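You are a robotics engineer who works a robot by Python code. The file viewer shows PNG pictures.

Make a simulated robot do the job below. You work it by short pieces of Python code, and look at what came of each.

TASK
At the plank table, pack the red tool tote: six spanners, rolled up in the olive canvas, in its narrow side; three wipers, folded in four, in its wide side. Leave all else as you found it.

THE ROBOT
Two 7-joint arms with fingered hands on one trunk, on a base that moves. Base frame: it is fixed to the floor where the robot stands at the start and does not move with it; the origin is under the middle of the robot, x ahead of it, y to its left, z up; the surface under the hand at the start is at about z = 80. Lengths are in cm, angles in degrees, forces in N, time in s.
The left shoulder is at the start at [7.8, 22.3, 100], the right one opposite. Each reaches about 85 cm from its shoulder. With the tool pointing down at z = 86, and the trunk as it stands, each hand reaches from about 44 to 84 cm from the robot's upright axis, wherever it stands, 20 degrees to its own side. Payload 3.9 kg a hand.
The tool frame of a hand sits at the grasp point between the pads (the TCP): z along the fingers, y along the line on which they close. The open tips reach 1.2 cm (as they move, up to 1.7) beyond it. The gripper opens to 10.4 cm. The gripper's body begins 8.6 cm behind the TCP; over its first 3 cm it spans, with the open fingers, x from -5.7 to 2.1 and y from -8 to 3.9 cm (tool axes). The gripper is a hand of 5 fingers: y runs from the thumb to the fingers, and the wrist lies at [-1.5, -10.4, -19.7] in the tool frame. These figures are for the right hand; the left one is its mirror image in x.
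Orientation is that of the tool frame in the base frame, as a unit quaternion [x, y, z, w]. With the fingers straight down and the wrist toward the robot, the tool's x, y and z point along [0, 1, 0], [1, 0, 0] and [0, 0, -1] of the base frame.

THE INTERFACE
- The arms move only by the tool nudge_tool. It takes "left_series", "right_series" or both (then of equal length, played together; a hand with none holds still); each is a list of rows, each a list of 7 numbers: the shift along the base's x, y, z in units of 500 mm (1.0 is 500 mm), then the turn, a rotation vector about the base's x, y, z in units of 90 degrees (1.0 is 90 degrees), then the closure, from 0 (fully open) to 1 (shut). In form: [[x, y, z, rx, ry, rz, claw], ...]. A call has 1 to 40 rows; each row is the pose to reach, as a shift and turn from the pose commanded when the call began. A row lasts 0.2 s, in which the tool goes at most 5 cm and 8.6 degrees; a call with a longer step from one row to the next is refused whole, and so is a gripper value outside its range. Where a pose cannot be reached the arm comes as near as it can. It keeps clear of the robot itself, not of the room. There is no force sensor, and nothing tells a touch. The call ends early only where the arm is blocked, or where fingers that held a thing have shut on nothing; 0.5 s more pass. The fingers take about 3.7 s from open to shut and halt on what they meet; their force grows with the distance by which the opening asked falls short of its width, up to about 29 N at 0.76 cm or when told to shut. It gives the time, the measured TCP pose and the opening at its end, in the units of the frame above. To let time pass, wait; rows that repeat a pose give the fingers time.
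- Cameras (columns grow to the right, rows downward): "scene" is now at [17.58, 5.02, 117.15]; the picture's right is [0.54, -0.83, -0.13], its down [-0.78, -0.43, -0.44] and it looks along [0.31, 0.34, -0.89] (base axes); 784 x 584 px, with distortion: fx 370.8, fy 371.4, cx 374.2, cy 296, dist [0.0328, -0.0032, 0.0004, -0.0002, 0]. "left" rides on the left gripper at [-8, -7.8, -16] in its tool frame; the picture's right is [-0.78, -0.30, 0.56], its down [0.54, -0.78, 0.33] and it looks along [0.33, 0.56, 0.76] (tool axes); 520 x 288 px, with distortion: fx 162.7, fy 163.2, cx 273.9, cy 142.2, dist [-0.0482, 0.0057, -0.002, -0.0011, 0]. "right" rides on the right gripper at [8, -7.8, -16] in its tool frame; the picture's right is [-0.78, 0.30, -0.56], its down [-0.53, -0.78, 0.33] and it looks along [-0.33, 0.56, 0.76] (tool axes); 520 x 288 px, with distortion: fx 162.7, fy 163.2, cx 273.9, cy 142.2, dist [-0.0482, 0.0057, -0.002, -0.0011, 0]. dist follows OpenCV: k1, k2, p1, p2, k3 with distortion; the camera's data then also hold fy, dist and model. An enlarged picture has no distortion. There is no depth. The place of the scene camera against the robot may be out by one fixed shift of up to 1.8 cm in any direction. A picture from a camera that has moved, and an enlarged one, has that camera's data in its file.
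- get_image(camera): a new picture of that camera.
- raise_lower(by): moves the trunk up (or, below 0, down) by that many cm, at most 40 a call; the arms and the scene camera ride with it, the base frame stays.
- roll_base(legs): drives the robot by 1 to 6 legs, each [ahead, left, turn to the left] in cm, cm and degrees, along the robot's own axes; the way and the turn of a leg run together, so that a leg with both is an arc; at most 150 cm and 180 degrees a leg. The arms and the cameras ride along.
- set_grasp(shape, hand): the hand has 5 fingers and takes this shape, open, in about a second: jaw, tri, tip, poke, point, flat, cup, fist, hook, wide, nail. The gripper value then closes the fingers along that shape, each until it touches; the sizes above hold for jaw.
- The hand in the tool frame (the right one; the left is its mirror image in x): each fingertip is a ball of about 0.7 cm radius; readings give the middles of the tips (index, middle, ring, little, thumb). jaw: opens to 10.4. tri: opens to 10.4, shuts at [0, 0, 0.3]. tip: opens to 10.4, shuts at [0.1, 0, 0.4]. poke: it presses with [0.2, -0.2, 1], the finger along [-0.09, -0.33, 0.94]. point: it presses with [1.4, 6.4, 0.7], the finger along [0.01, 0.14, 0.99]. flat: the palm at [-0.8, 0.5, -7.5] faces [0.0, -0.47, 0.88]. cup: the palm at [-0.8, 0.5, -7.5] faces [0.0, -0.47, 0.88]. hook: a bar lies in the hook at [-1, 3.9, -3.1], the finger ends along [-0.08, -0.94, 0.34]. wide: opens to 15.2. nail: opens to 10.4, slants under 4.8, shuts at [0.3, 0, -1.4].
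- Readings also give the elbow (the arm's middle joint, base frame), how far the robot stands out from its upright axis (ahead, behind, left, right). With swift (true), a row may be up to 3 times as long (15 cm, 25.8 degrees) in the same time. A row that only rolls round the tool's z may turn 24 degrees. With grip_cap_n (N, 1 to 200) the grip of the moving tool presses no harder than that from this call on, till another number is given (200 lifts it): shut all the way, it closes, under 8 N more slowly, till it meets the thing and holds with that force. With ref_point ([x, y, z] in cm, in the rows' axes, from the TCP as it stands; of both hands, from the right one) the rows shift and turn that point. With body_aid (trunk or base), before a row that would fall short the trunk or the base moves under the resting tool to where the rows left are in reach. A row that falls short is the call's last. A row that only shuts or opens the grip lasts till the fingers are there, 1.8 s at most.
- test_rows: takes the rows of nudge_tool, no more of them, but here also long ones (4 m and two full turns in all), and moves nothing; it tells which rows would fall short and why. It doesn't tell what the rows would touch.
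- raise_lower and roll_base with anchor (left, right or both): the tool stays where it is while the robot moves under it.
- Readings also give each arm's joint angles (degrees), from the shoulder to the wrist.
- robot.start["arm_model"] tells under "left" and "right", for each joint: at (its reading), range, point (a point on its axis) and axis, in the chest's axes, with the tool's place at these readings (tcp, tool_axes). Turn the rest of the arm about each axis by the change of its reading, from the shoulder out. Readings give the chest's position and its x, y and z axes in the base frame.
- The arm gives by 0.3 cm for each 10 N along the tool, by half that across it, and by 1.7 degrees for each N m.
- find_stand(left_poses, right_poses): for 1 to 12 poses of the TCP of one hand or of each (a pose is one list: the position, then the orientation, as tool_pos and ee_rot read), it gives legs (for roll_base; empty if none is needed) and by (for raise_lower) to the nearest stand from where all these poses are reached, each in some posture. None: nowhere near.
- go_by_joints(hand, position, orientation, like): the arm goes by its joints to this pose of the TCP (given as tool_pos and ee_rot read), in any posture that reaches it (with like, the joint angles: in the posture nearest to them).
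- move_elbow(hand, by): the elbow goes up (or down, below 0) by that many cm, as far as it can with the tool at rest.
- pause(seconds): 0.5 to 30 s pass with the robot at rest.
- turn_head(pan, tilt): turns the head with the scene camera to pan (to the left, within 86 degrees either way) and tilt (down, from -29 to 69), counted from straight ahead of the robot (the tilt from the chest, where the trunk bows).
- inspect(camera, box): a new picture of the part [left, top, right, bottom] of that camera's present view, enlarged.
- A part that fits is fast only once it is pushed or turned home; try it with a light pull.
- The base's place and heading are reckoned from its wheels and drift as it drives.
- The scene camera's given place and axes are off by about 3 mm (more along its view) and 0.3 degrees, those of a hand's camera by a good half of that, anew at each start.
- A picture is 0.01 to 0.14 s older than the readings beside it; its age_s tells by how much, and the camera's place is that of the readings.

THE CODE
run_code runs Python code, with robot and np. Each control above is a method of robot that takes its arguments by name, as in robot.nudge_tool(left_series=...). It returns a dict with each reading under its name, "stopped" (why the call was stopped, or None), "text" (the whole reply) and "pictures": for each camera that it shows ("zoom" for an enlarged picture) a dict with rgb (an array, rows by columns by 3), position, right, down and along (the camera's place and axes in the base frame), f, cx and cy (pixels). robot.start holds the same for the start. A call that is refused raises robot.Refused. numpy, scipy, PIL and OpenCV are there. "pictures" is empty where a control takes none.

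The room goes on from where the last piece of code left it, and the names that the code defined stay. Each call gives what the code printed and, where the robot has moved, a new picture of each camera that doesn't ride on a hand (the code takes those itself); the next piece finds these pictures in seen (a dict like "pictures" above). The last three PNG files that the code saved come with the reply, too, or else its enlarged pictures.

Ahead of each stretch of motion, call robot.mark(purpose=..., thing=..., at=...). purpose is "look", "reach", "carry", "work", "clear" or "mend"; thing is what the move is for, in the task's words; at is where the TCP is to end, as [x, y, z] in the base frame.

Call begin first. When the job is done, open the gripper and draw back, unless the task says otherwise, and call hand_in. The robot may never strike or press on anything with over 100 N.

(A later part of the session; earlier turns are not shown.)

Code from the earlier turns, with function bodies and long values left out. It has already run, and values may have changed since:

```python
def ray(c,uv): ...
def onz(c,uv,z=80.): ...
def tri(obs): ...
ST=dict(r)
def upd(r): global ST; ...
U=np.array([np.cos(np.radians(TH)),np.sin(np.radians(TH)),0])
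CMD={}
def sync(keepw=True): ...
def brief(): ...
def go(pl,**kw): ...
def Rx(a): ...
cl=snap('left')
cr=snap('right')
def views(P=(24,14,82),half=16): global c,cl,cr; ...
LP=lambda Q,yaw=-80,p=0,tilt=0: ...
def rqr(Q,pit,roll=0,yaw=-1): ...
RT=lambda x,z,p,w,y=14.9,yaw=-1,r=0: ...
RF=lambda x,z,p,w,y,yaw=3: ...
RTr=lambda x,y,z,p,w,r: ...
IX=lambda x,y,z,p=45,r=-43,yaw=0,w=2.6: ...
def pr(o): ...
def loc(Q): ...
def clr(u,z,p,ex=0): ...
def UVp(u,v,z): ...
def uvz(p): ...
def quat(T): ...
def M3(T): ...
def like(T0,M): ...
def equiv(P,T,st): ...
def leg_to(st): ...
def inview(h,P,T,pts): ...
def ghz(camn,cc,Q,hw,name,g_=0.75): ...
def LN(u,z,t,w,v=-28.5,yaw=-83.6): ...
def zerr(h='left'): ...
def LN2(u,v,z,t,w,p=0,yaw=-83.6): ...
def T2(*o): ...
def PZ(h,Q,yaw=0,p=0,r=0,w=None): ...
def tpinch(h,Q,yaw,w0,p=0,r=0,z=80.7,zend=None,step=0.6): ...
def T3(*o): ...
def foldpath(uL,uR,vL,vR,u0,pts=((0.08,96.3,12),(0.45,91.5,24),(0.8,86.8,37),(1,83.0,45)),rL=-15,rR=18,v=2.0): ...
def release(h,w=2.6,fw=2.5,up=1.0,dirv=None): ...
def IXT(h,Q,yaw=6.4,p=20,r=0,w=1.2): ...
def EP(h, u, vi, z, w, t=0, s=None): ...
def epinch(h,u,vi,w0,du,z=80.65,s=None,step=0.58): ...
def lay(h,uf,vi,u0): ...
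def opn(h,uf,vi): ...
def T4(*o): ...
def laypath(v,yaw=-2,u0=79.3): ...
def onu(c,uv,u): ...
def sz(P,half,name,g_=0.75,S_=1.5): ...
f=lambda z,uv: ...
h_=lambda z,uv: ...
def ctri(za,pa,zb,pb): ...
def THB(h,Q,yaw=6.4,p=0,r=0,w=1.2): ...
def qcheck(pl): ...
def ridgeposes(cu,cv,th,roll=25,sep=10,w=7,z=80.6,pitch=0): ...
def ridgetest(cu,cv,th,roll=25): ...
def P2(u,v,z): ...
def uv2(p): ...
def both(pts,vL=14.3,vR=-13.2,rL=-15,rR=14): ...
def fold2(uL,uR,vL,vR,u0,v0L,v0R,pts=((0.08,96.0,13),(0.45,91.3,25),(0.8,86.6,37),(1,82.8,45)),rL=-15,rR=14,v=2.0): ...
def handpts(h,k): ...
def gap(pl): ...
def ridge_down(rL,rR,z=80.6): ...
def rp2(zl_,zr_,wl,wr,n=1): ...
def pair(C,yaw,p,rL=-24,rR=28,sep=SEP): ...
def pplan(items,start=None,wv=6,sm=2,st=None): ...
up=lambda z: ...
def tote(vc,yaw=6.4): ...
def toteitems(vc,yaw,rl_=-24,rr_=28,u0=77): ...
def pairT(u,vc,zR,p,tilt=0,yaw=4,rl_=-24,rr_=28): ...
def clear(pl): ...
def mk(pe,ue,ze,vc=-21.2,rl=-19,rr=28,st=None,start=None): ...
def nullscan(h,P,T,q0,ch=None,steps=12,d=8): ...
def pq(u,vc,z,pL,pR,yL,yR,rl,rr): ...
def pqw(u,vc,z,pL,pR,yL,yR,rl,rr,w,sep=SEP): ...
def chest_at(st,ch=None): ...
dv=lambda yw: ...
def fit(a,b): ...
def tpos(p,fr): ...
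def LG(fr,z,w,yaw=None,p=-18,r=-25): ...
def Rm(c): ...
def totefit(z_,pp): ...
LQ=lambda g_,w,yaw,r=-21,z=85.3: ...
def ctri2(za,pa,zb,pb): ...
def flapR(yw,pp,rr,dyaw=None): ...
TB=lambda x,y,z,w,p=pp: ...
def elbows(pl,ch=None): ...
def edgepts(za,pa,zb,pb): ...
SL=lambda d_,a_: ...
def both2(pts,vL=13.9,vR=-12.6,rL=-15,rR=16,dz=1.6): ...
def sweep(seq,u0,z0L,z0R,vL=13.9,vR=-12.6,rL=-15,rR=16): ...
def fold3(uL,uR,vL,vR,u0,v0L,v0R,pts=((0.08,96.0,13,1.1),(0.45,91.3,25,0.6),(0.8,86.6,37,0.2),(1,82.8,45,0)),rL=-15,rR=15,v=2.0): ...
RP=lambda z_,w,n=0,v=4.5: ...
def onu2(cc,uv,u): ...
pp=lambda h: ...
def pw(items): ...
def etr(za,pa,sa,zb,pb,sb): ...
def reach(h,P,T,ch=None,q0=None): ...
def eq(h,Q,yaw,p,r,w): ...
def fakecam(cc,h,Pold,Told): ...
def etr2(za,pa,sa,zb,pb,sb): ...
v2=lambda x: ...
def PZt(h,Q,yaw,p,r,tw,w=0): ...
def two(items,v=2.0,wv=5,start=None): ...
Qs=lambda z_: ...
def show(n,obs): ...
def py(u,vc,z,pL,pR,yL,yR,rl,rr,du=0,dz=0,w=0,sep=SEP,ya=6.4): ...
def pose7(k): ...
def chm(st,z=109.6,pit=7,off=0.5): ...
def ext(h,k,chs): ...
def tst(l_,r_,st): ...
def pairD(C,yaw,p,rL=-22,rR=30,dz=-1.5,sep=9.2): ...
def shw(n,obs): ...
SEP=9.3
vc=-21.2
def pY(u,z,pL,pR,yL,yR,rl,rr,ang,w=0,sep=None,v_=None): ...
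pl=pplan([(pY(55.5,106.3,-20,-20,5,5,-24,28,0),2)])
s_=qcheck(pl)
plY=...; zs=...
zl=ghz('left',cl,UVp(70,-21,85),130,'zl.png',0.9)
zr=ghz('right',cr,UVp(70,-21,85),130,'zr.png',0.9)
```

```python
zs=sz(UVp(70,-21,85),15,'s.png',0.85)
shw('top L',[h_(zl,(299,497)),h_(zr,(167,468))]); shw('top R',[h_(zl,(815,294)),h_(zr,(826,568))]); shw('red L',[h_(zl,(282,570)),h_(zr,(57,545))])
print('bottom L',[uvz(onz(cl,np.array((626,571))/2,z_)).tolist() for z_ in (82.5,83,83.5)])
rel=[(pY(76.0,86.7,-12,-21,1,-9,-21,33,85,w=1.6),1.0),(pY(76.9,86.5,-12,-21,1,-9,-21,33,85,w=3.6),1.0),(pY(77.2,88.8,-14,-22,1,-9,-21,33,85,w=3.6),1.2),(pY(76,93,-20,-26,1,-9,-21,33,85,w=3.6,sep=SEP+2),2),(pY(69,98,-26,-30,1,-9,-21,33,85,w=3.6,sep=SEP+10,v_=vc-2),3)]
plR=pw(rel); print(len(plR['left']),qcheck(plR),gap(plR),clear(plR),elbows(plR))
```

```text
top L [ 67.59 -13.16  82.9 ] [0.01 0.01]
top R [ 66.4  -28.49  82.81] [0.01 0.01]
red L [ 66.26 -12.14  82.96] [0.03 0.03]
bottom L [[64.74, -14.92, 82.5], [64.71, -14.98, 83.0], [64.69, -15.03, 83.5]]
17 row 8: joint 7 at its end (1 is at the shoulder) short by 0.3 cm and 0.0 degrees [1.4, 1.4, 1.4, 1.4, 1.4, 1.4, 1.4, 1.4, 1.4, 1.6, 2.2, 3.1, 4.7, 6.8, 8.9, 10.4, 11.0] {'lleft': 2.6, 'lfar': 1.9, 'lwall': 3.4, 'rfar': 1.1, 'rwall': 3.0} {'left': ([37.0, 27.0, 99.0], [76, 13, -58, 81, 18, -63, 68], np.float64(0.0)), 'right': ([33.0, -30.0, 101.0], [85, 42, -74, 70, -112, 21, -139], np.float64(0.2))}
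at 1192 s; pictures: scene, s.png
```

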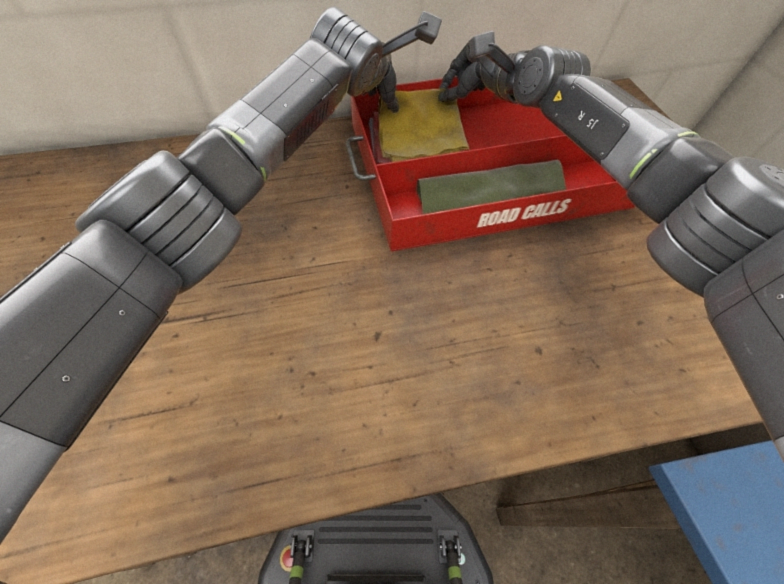

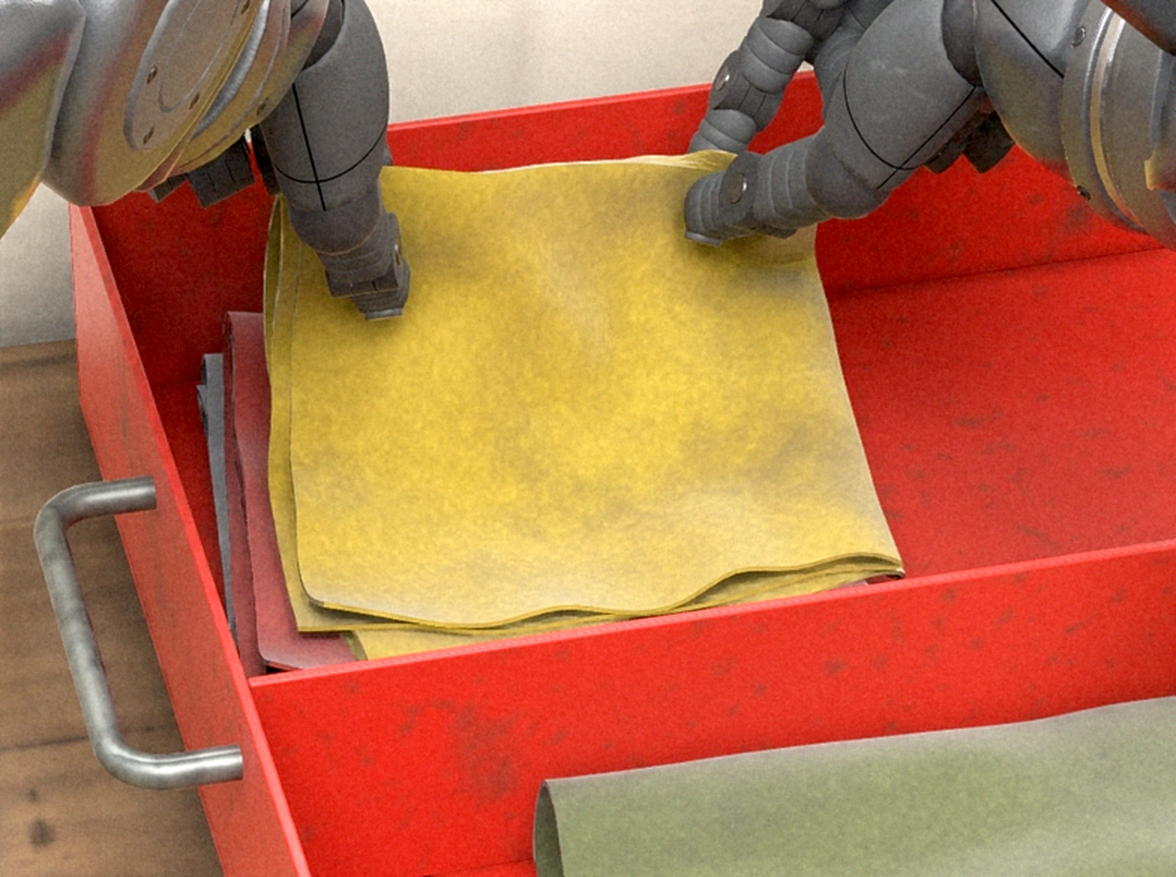

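```python
def two(L,R): return (PZ('left',UVp(*L[:3]),*L[3:]),PZ('right',UVp(*R[:3]),*R[3:]))
for yR,pR,rR in [(-9,-21,33),(-7,-21,32),(-9,-24,33),(-11,-22,33),(-9,-22,35),(-6,-23,33)]:
    rel=[(two((75.3,-16.6,86.0,1,-12,-21,0),(76.7,-25.8,85.9,yR,pR,rR,0)),0.9),
         (two((75.6,-16.6,85.8,1,-12,-21,1.6),(76.9,-25.8,85.7,yR,pR,rR,1.5)),0.9),
         (two((76.6,-16.6,85.7,1,-12,-21,3.6),(77.3,-25.8,85.7,yR,pR,rR,2.8)),0.9),
         (two((77.1,-16.6,88.0,1,-14,-21,3.6),(77.5,-25.8,88.0,yR,pR-1,rR,2.8)),1.2),
         (two((76.2,-15.6,92.5,1,-20,-21,3.6),(76.5,-26.8,92.5,yR,-26,rR,3.2)),2),
         (two((68,-11,99,1,-26,-21,5),(69,-33,99,yR,-30,rR,5)),3)]
    plR=pw(rel); s_=qcheck(plR); print((yR,pR,rR),len(plR['left']),s_,min(gap(plR)),clear(plR),elbows(plR))
    if s_=='OK': break
```

```text
(-9, -21, 33) 19 OK 1.4 {'lleft': 1.8, 'lfar': 1.2, 'lwall': 2.8, 'rfar': 1.2, 'rwall': 3.6} {'left': ([37.0, 29.0, 100.0], [76, 17, -57, 85, 21, -64, 66], np.float64(0.0)), 'right': ([32.0, -31.0, 101.0], [86, 44, -74, 73, -113, 22, -138], np.float64(0.2))}
at 1193 s; pictures: scene
```

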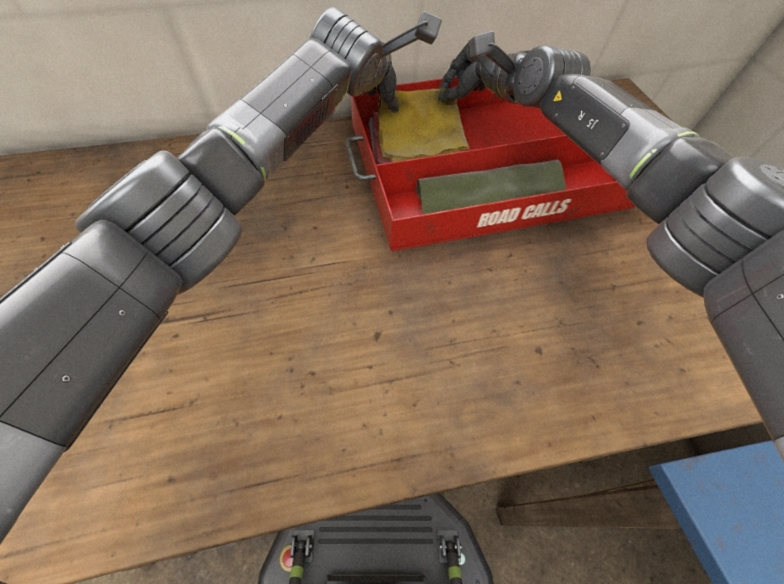

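```python
robot.mark(purpose='clear',thing='yellow wiper: let go on the stack',at=[float(x) for x in rel[2][0][1][0]])
p1=pw(rel[:3]); print(qcheck(p1)); go(p1); views(); brief()
zs=sz(UVp(73,-21,85),14,'s.png',0.85); zr=ghz('right',cr,UVp(76,-20,85),100,'zr.png',0.9)
```

```text
OK
t 1196.0 rows 11 wall 23
left [78.13, -7.85, 85.83] ypr [  1.32 -12.06 -20.87] w 3.42 q [86.5, -10.5, -70.8, 14.2, 54.2, -33.4, 42.4] elb [36.3, 13.2, 104.6] err [ 0.23 -0.02 -0.19]
right [79.43, -17.24, 85.93] ypr [ -9.15 -21.19  32.86] w 2.71 q [79.1, 15.5, -68.4, 33.3, -91.2, 20.5, -170.4] elb [32.1, -30.4, 100.6] err [-0.13 -0.05 -0.04]
at 1196 s; pictures: scene, h.png, s.png, zr.png
```

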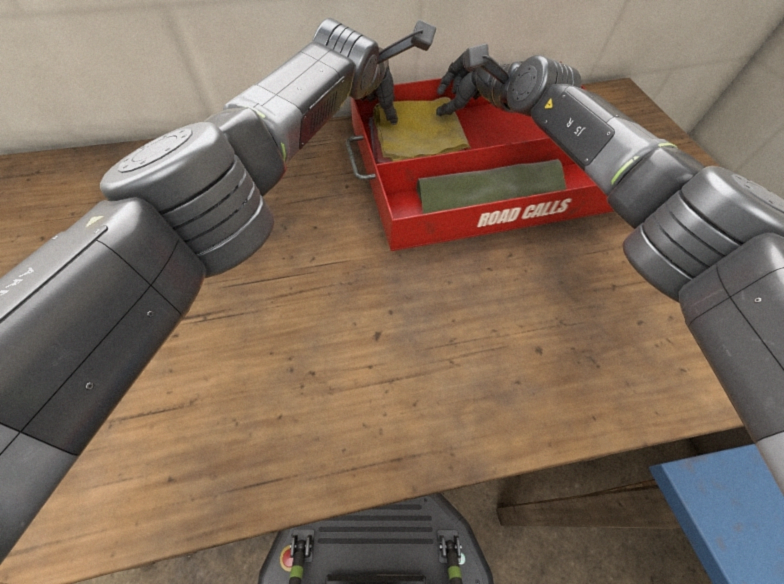

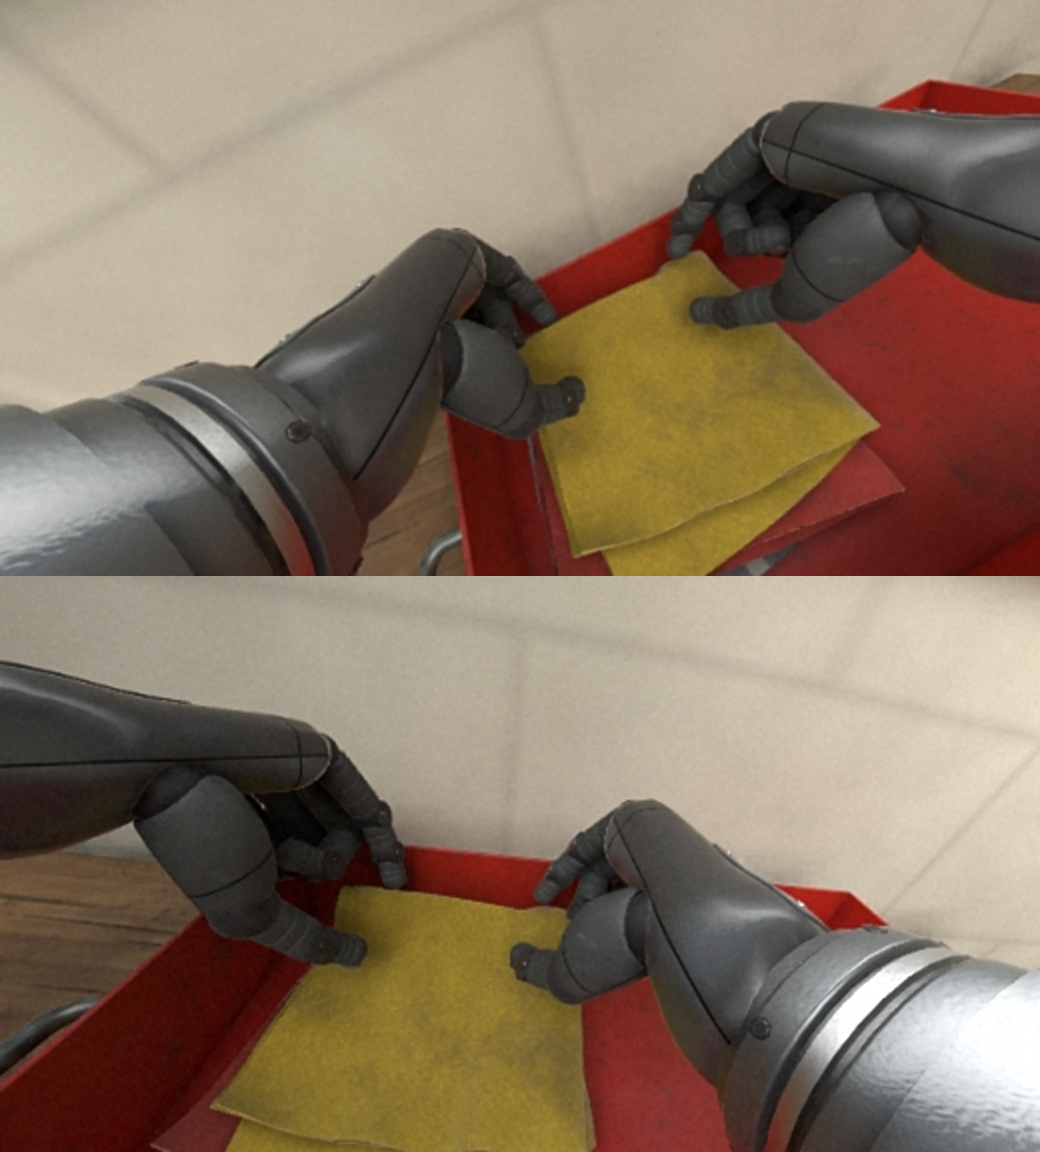

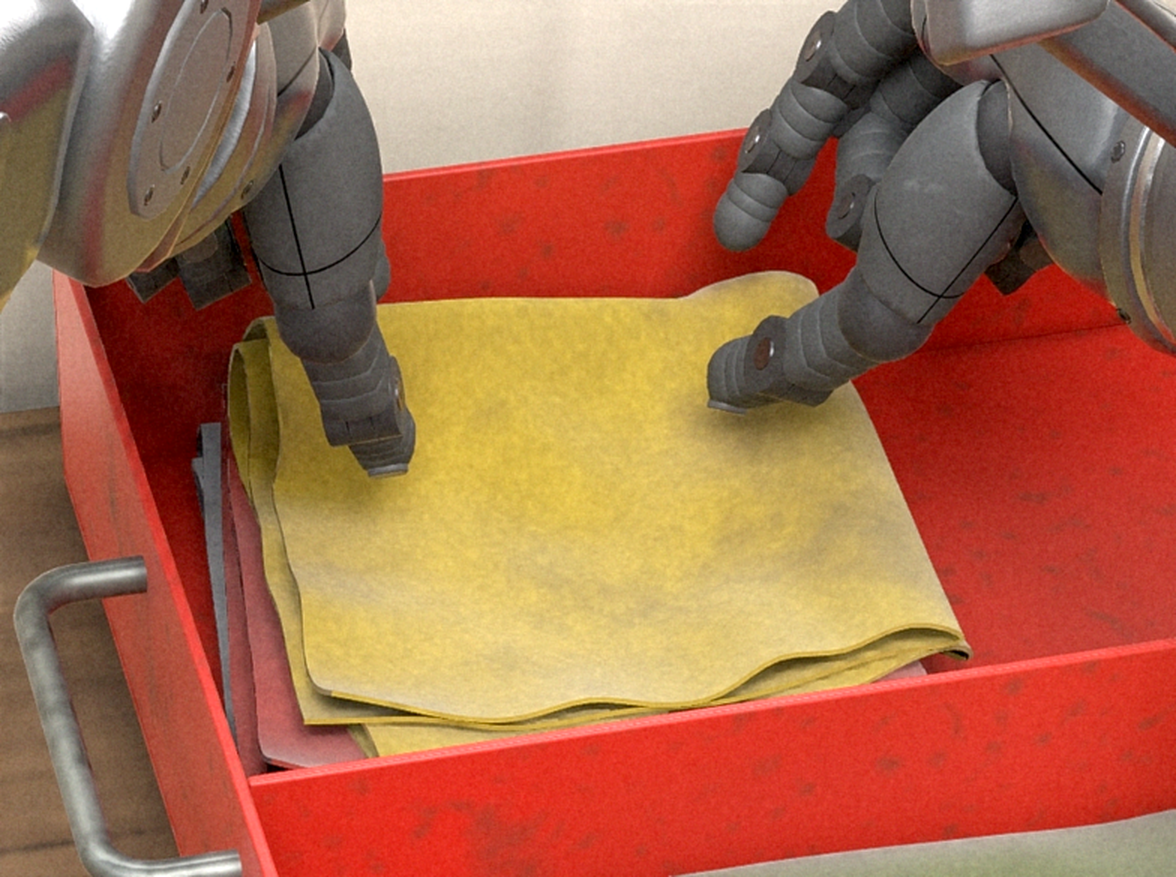

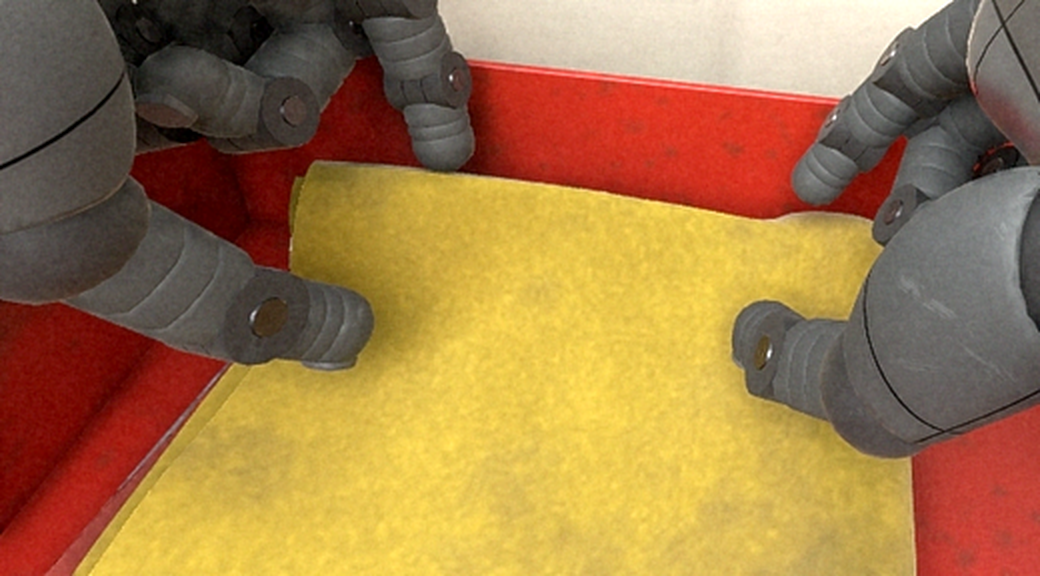

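```python
rel2=rel[3:5]+[(two((68,-11,99,1,-24,-21,6),(69,-33,99,-9,-28,33,6)),3),(two((58,-3,103,1,-20,-18,8),(60,-38,103,-9,-24,28,8)),3.5)]
p2=pw(rel2); s_=qcheck(p2); print(s_,clear(p2),elbows(p2))
if s_=='OK':
    robot.mark(purpose='clear',thing='the packed tote',at=[float(x) for x in p2['right'][-1][0]])
    go(p2); views(); brief()
    zs=sz(UVp(66,-30,84),27,'s.png',0.85); zs2=sz(UVp(72,-21,84),13,'s2.png',0.85)
```

```text
OK {'lleft': 2.1, 'lfar': 1.2, 'lwall': 2.8, 'rfar': 1.2, 'rwall': 3.6} {'left': ([37.0, 14.0, 104.0], [93, 37, -71, 112, 41, -77, 82], np.float64(0.0)), 'right': ([32.0, -30.0, 101.0], [91, 59, -73, 90, -108, 37, -136], np.float64(0.2))}
t 1200.6 rows 16 wall 8
left [57.96, 3.65, 103.14] ypr [  1.23 -20.09 -18.06] w 8.16 q [96.4, 37.3, -76.0, 111.7, 41.6, -75.2, 84.8] elb [34.2, 39.6, 109.9] err [ 0.1   0.06 -0.17]
right [63.62, -31.19, 103.18] ypr [ -8.95 -24.22  27.66] w 8.16 q [89.2, 59.3, -70.8, 89.9, -109.0, 37.6, -136.6] elb [18.0, -49.5, 107.8] err [-0.09  0.03 -0.1 ]
at 1201 s; pictures: scene, h.png, s.png, s2.png
```

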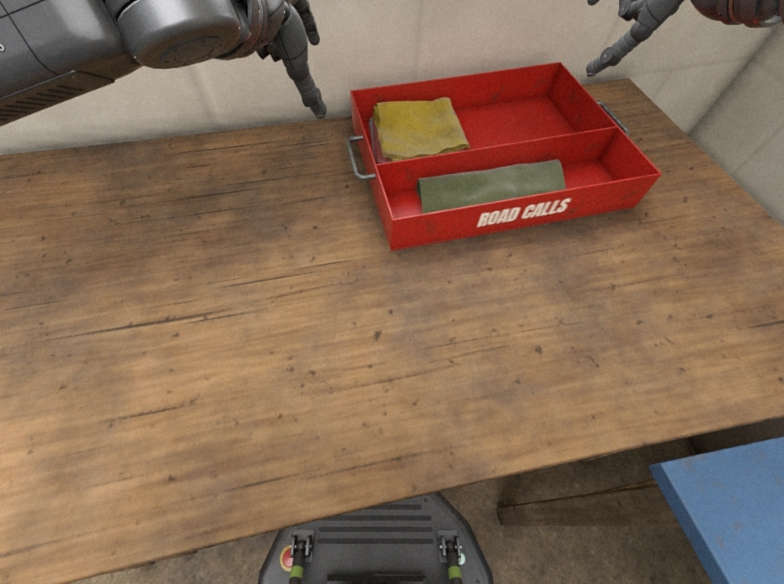

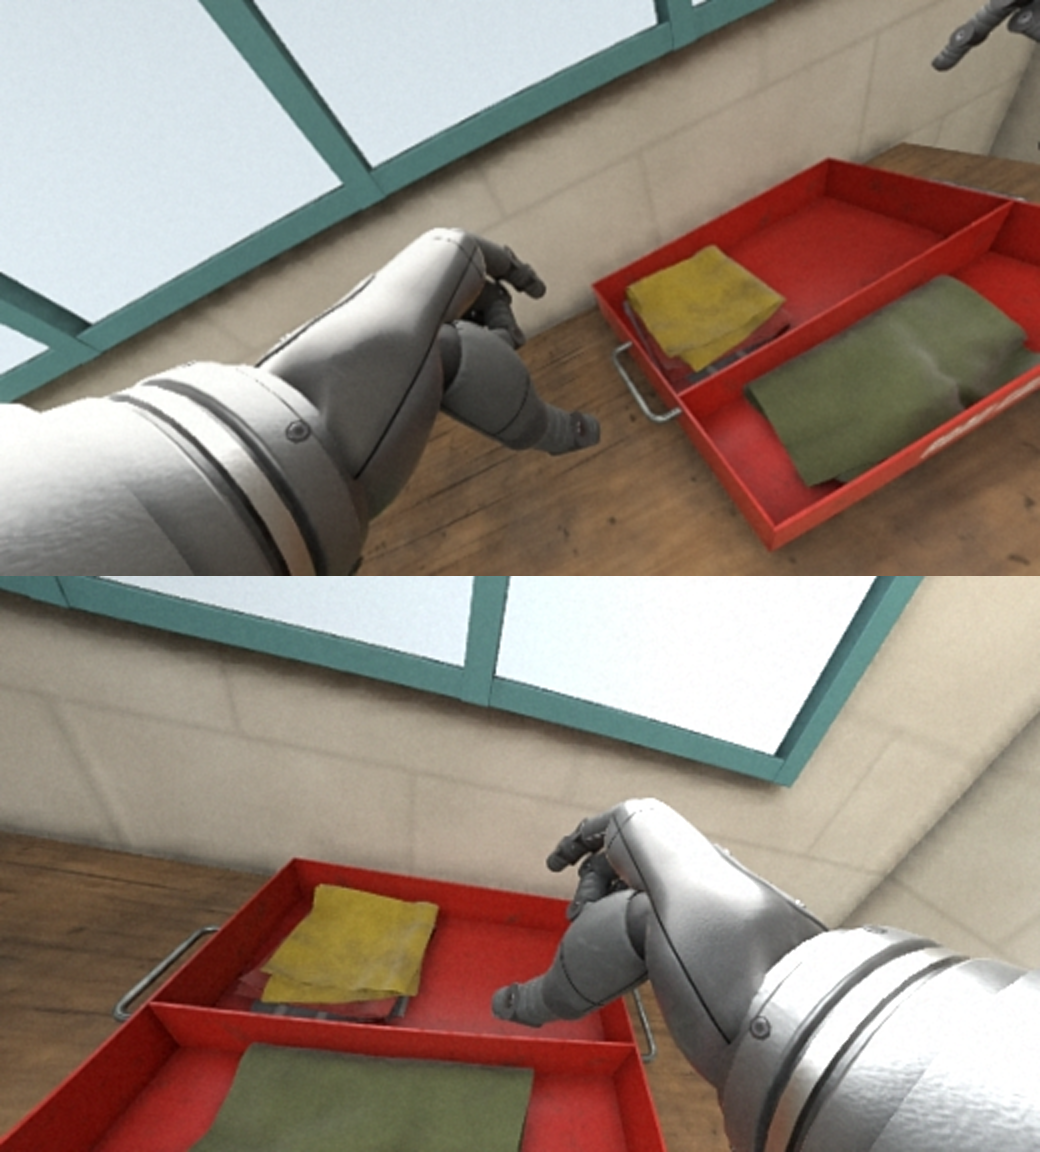

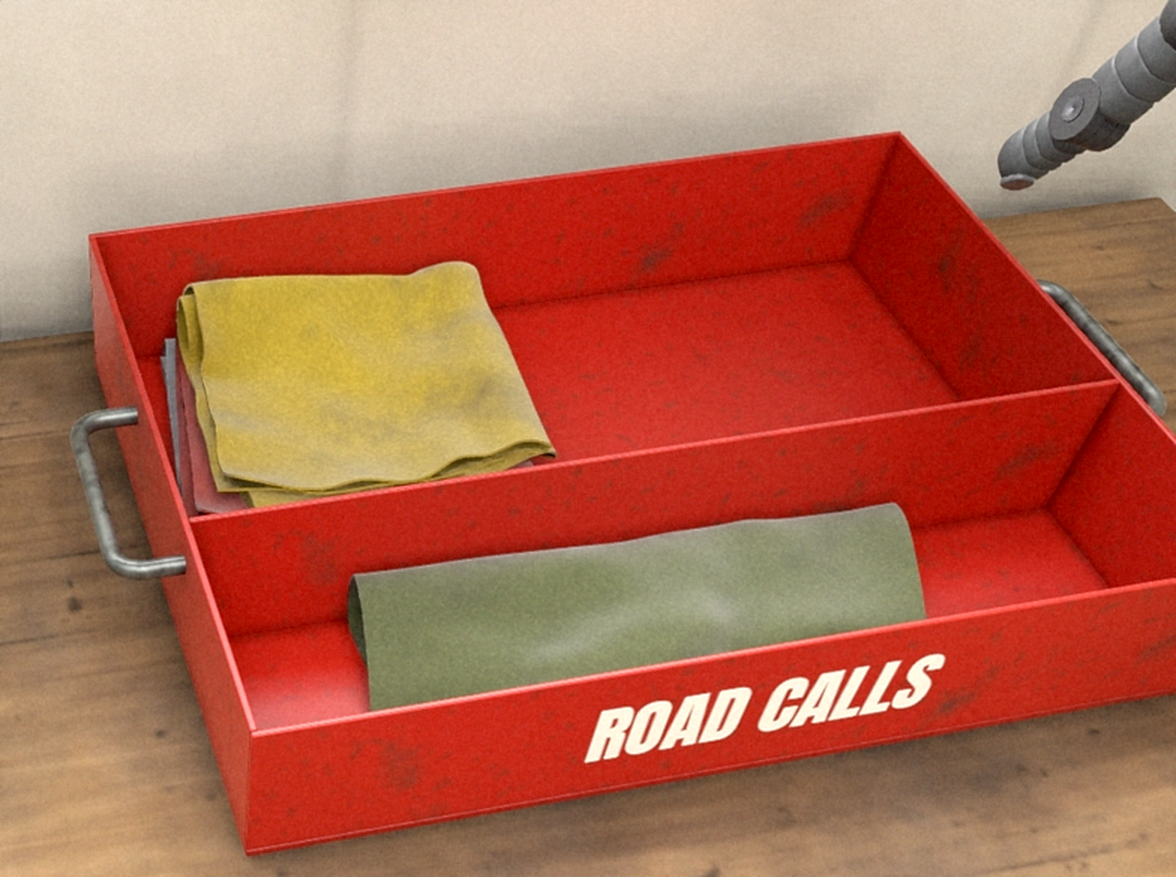

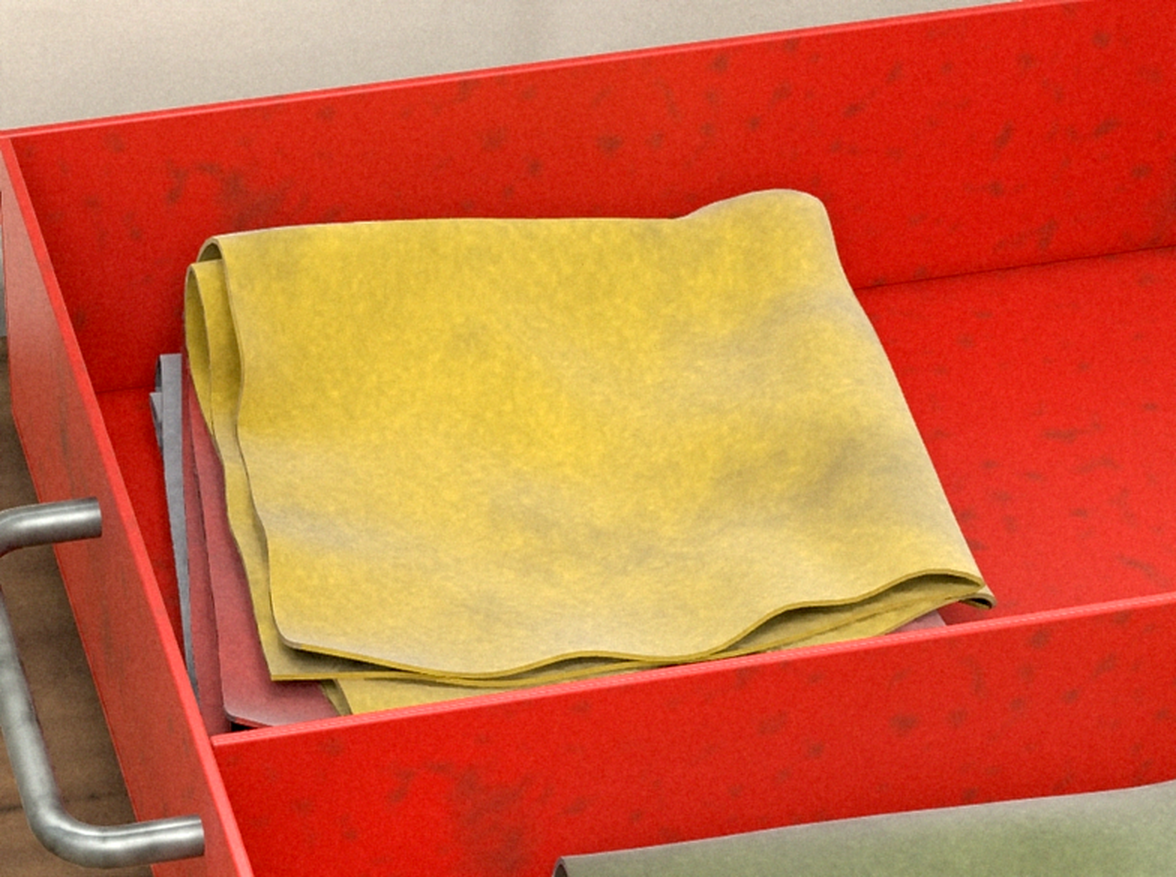

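```python
totefit(zs,dict(NL=(252,733),FL=(89,235),FR=(900,131),DL=(190,519),DR=(1116,382)))
shw('fold left',[f(zs2,(215,238)),h_(cr,(317,309)),h_(cl,(628,287))])
shw('fold right',[f(zs2,(815,196)),h_(cr,(438,328)),h_(cl,(714,245))])
zl=ghz('left',cl,UVp(56,-28,83),90,'zl.png',0.8); zr=ghz('right',cr,UVp(70,-21,83),75,'zr.png',0.8)
```

```text
[[48.8, -10.3], [81.6, -9.6], [82.6, -51.6], [60.7, -10.3], [61.5, -51.6]] turn 1.2 centre off [0.83 0.67] grip pt [ 60.97 -20.42] err 0.21
fold left [ 78.38 -13.86  85.73] [0.04 0.01 0.04]
fold right [ 79.91 -28.6   84.13] [0.05 0.22 0.18]
at 1201 s; pictures: zl.png, zr.png
```

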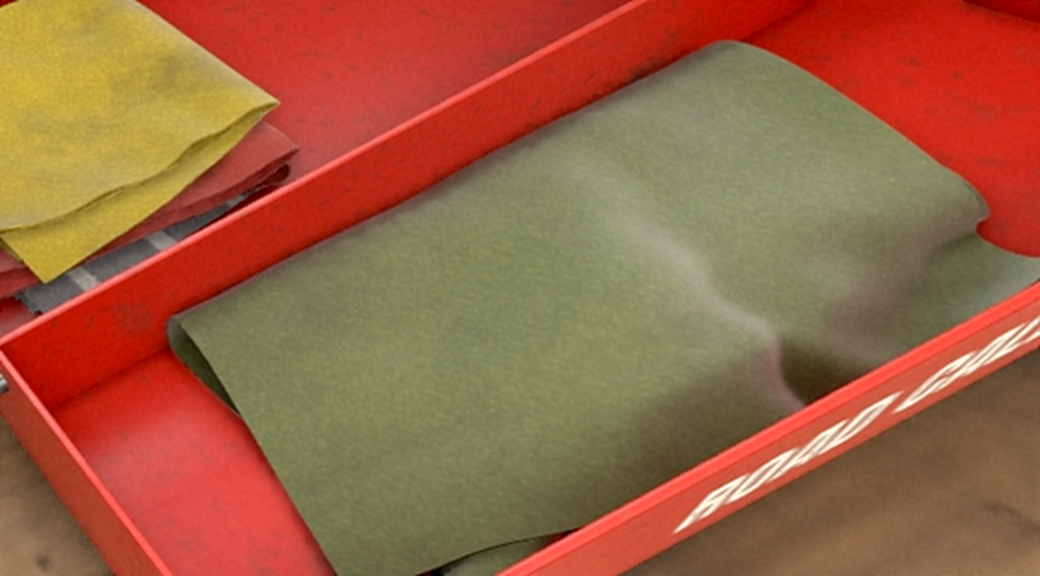

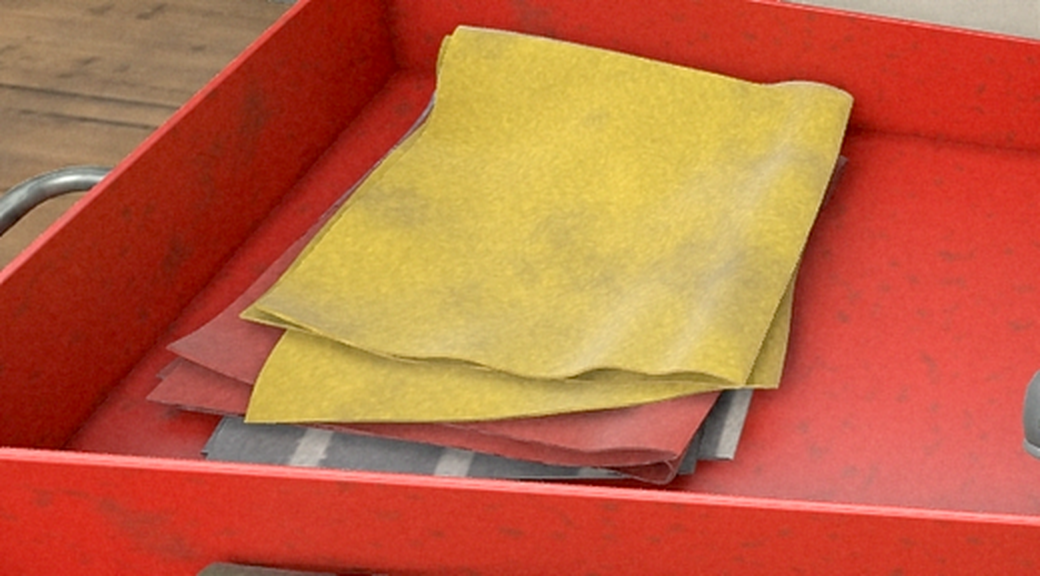

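Request:
hand_in()

```text
Handed in.
```

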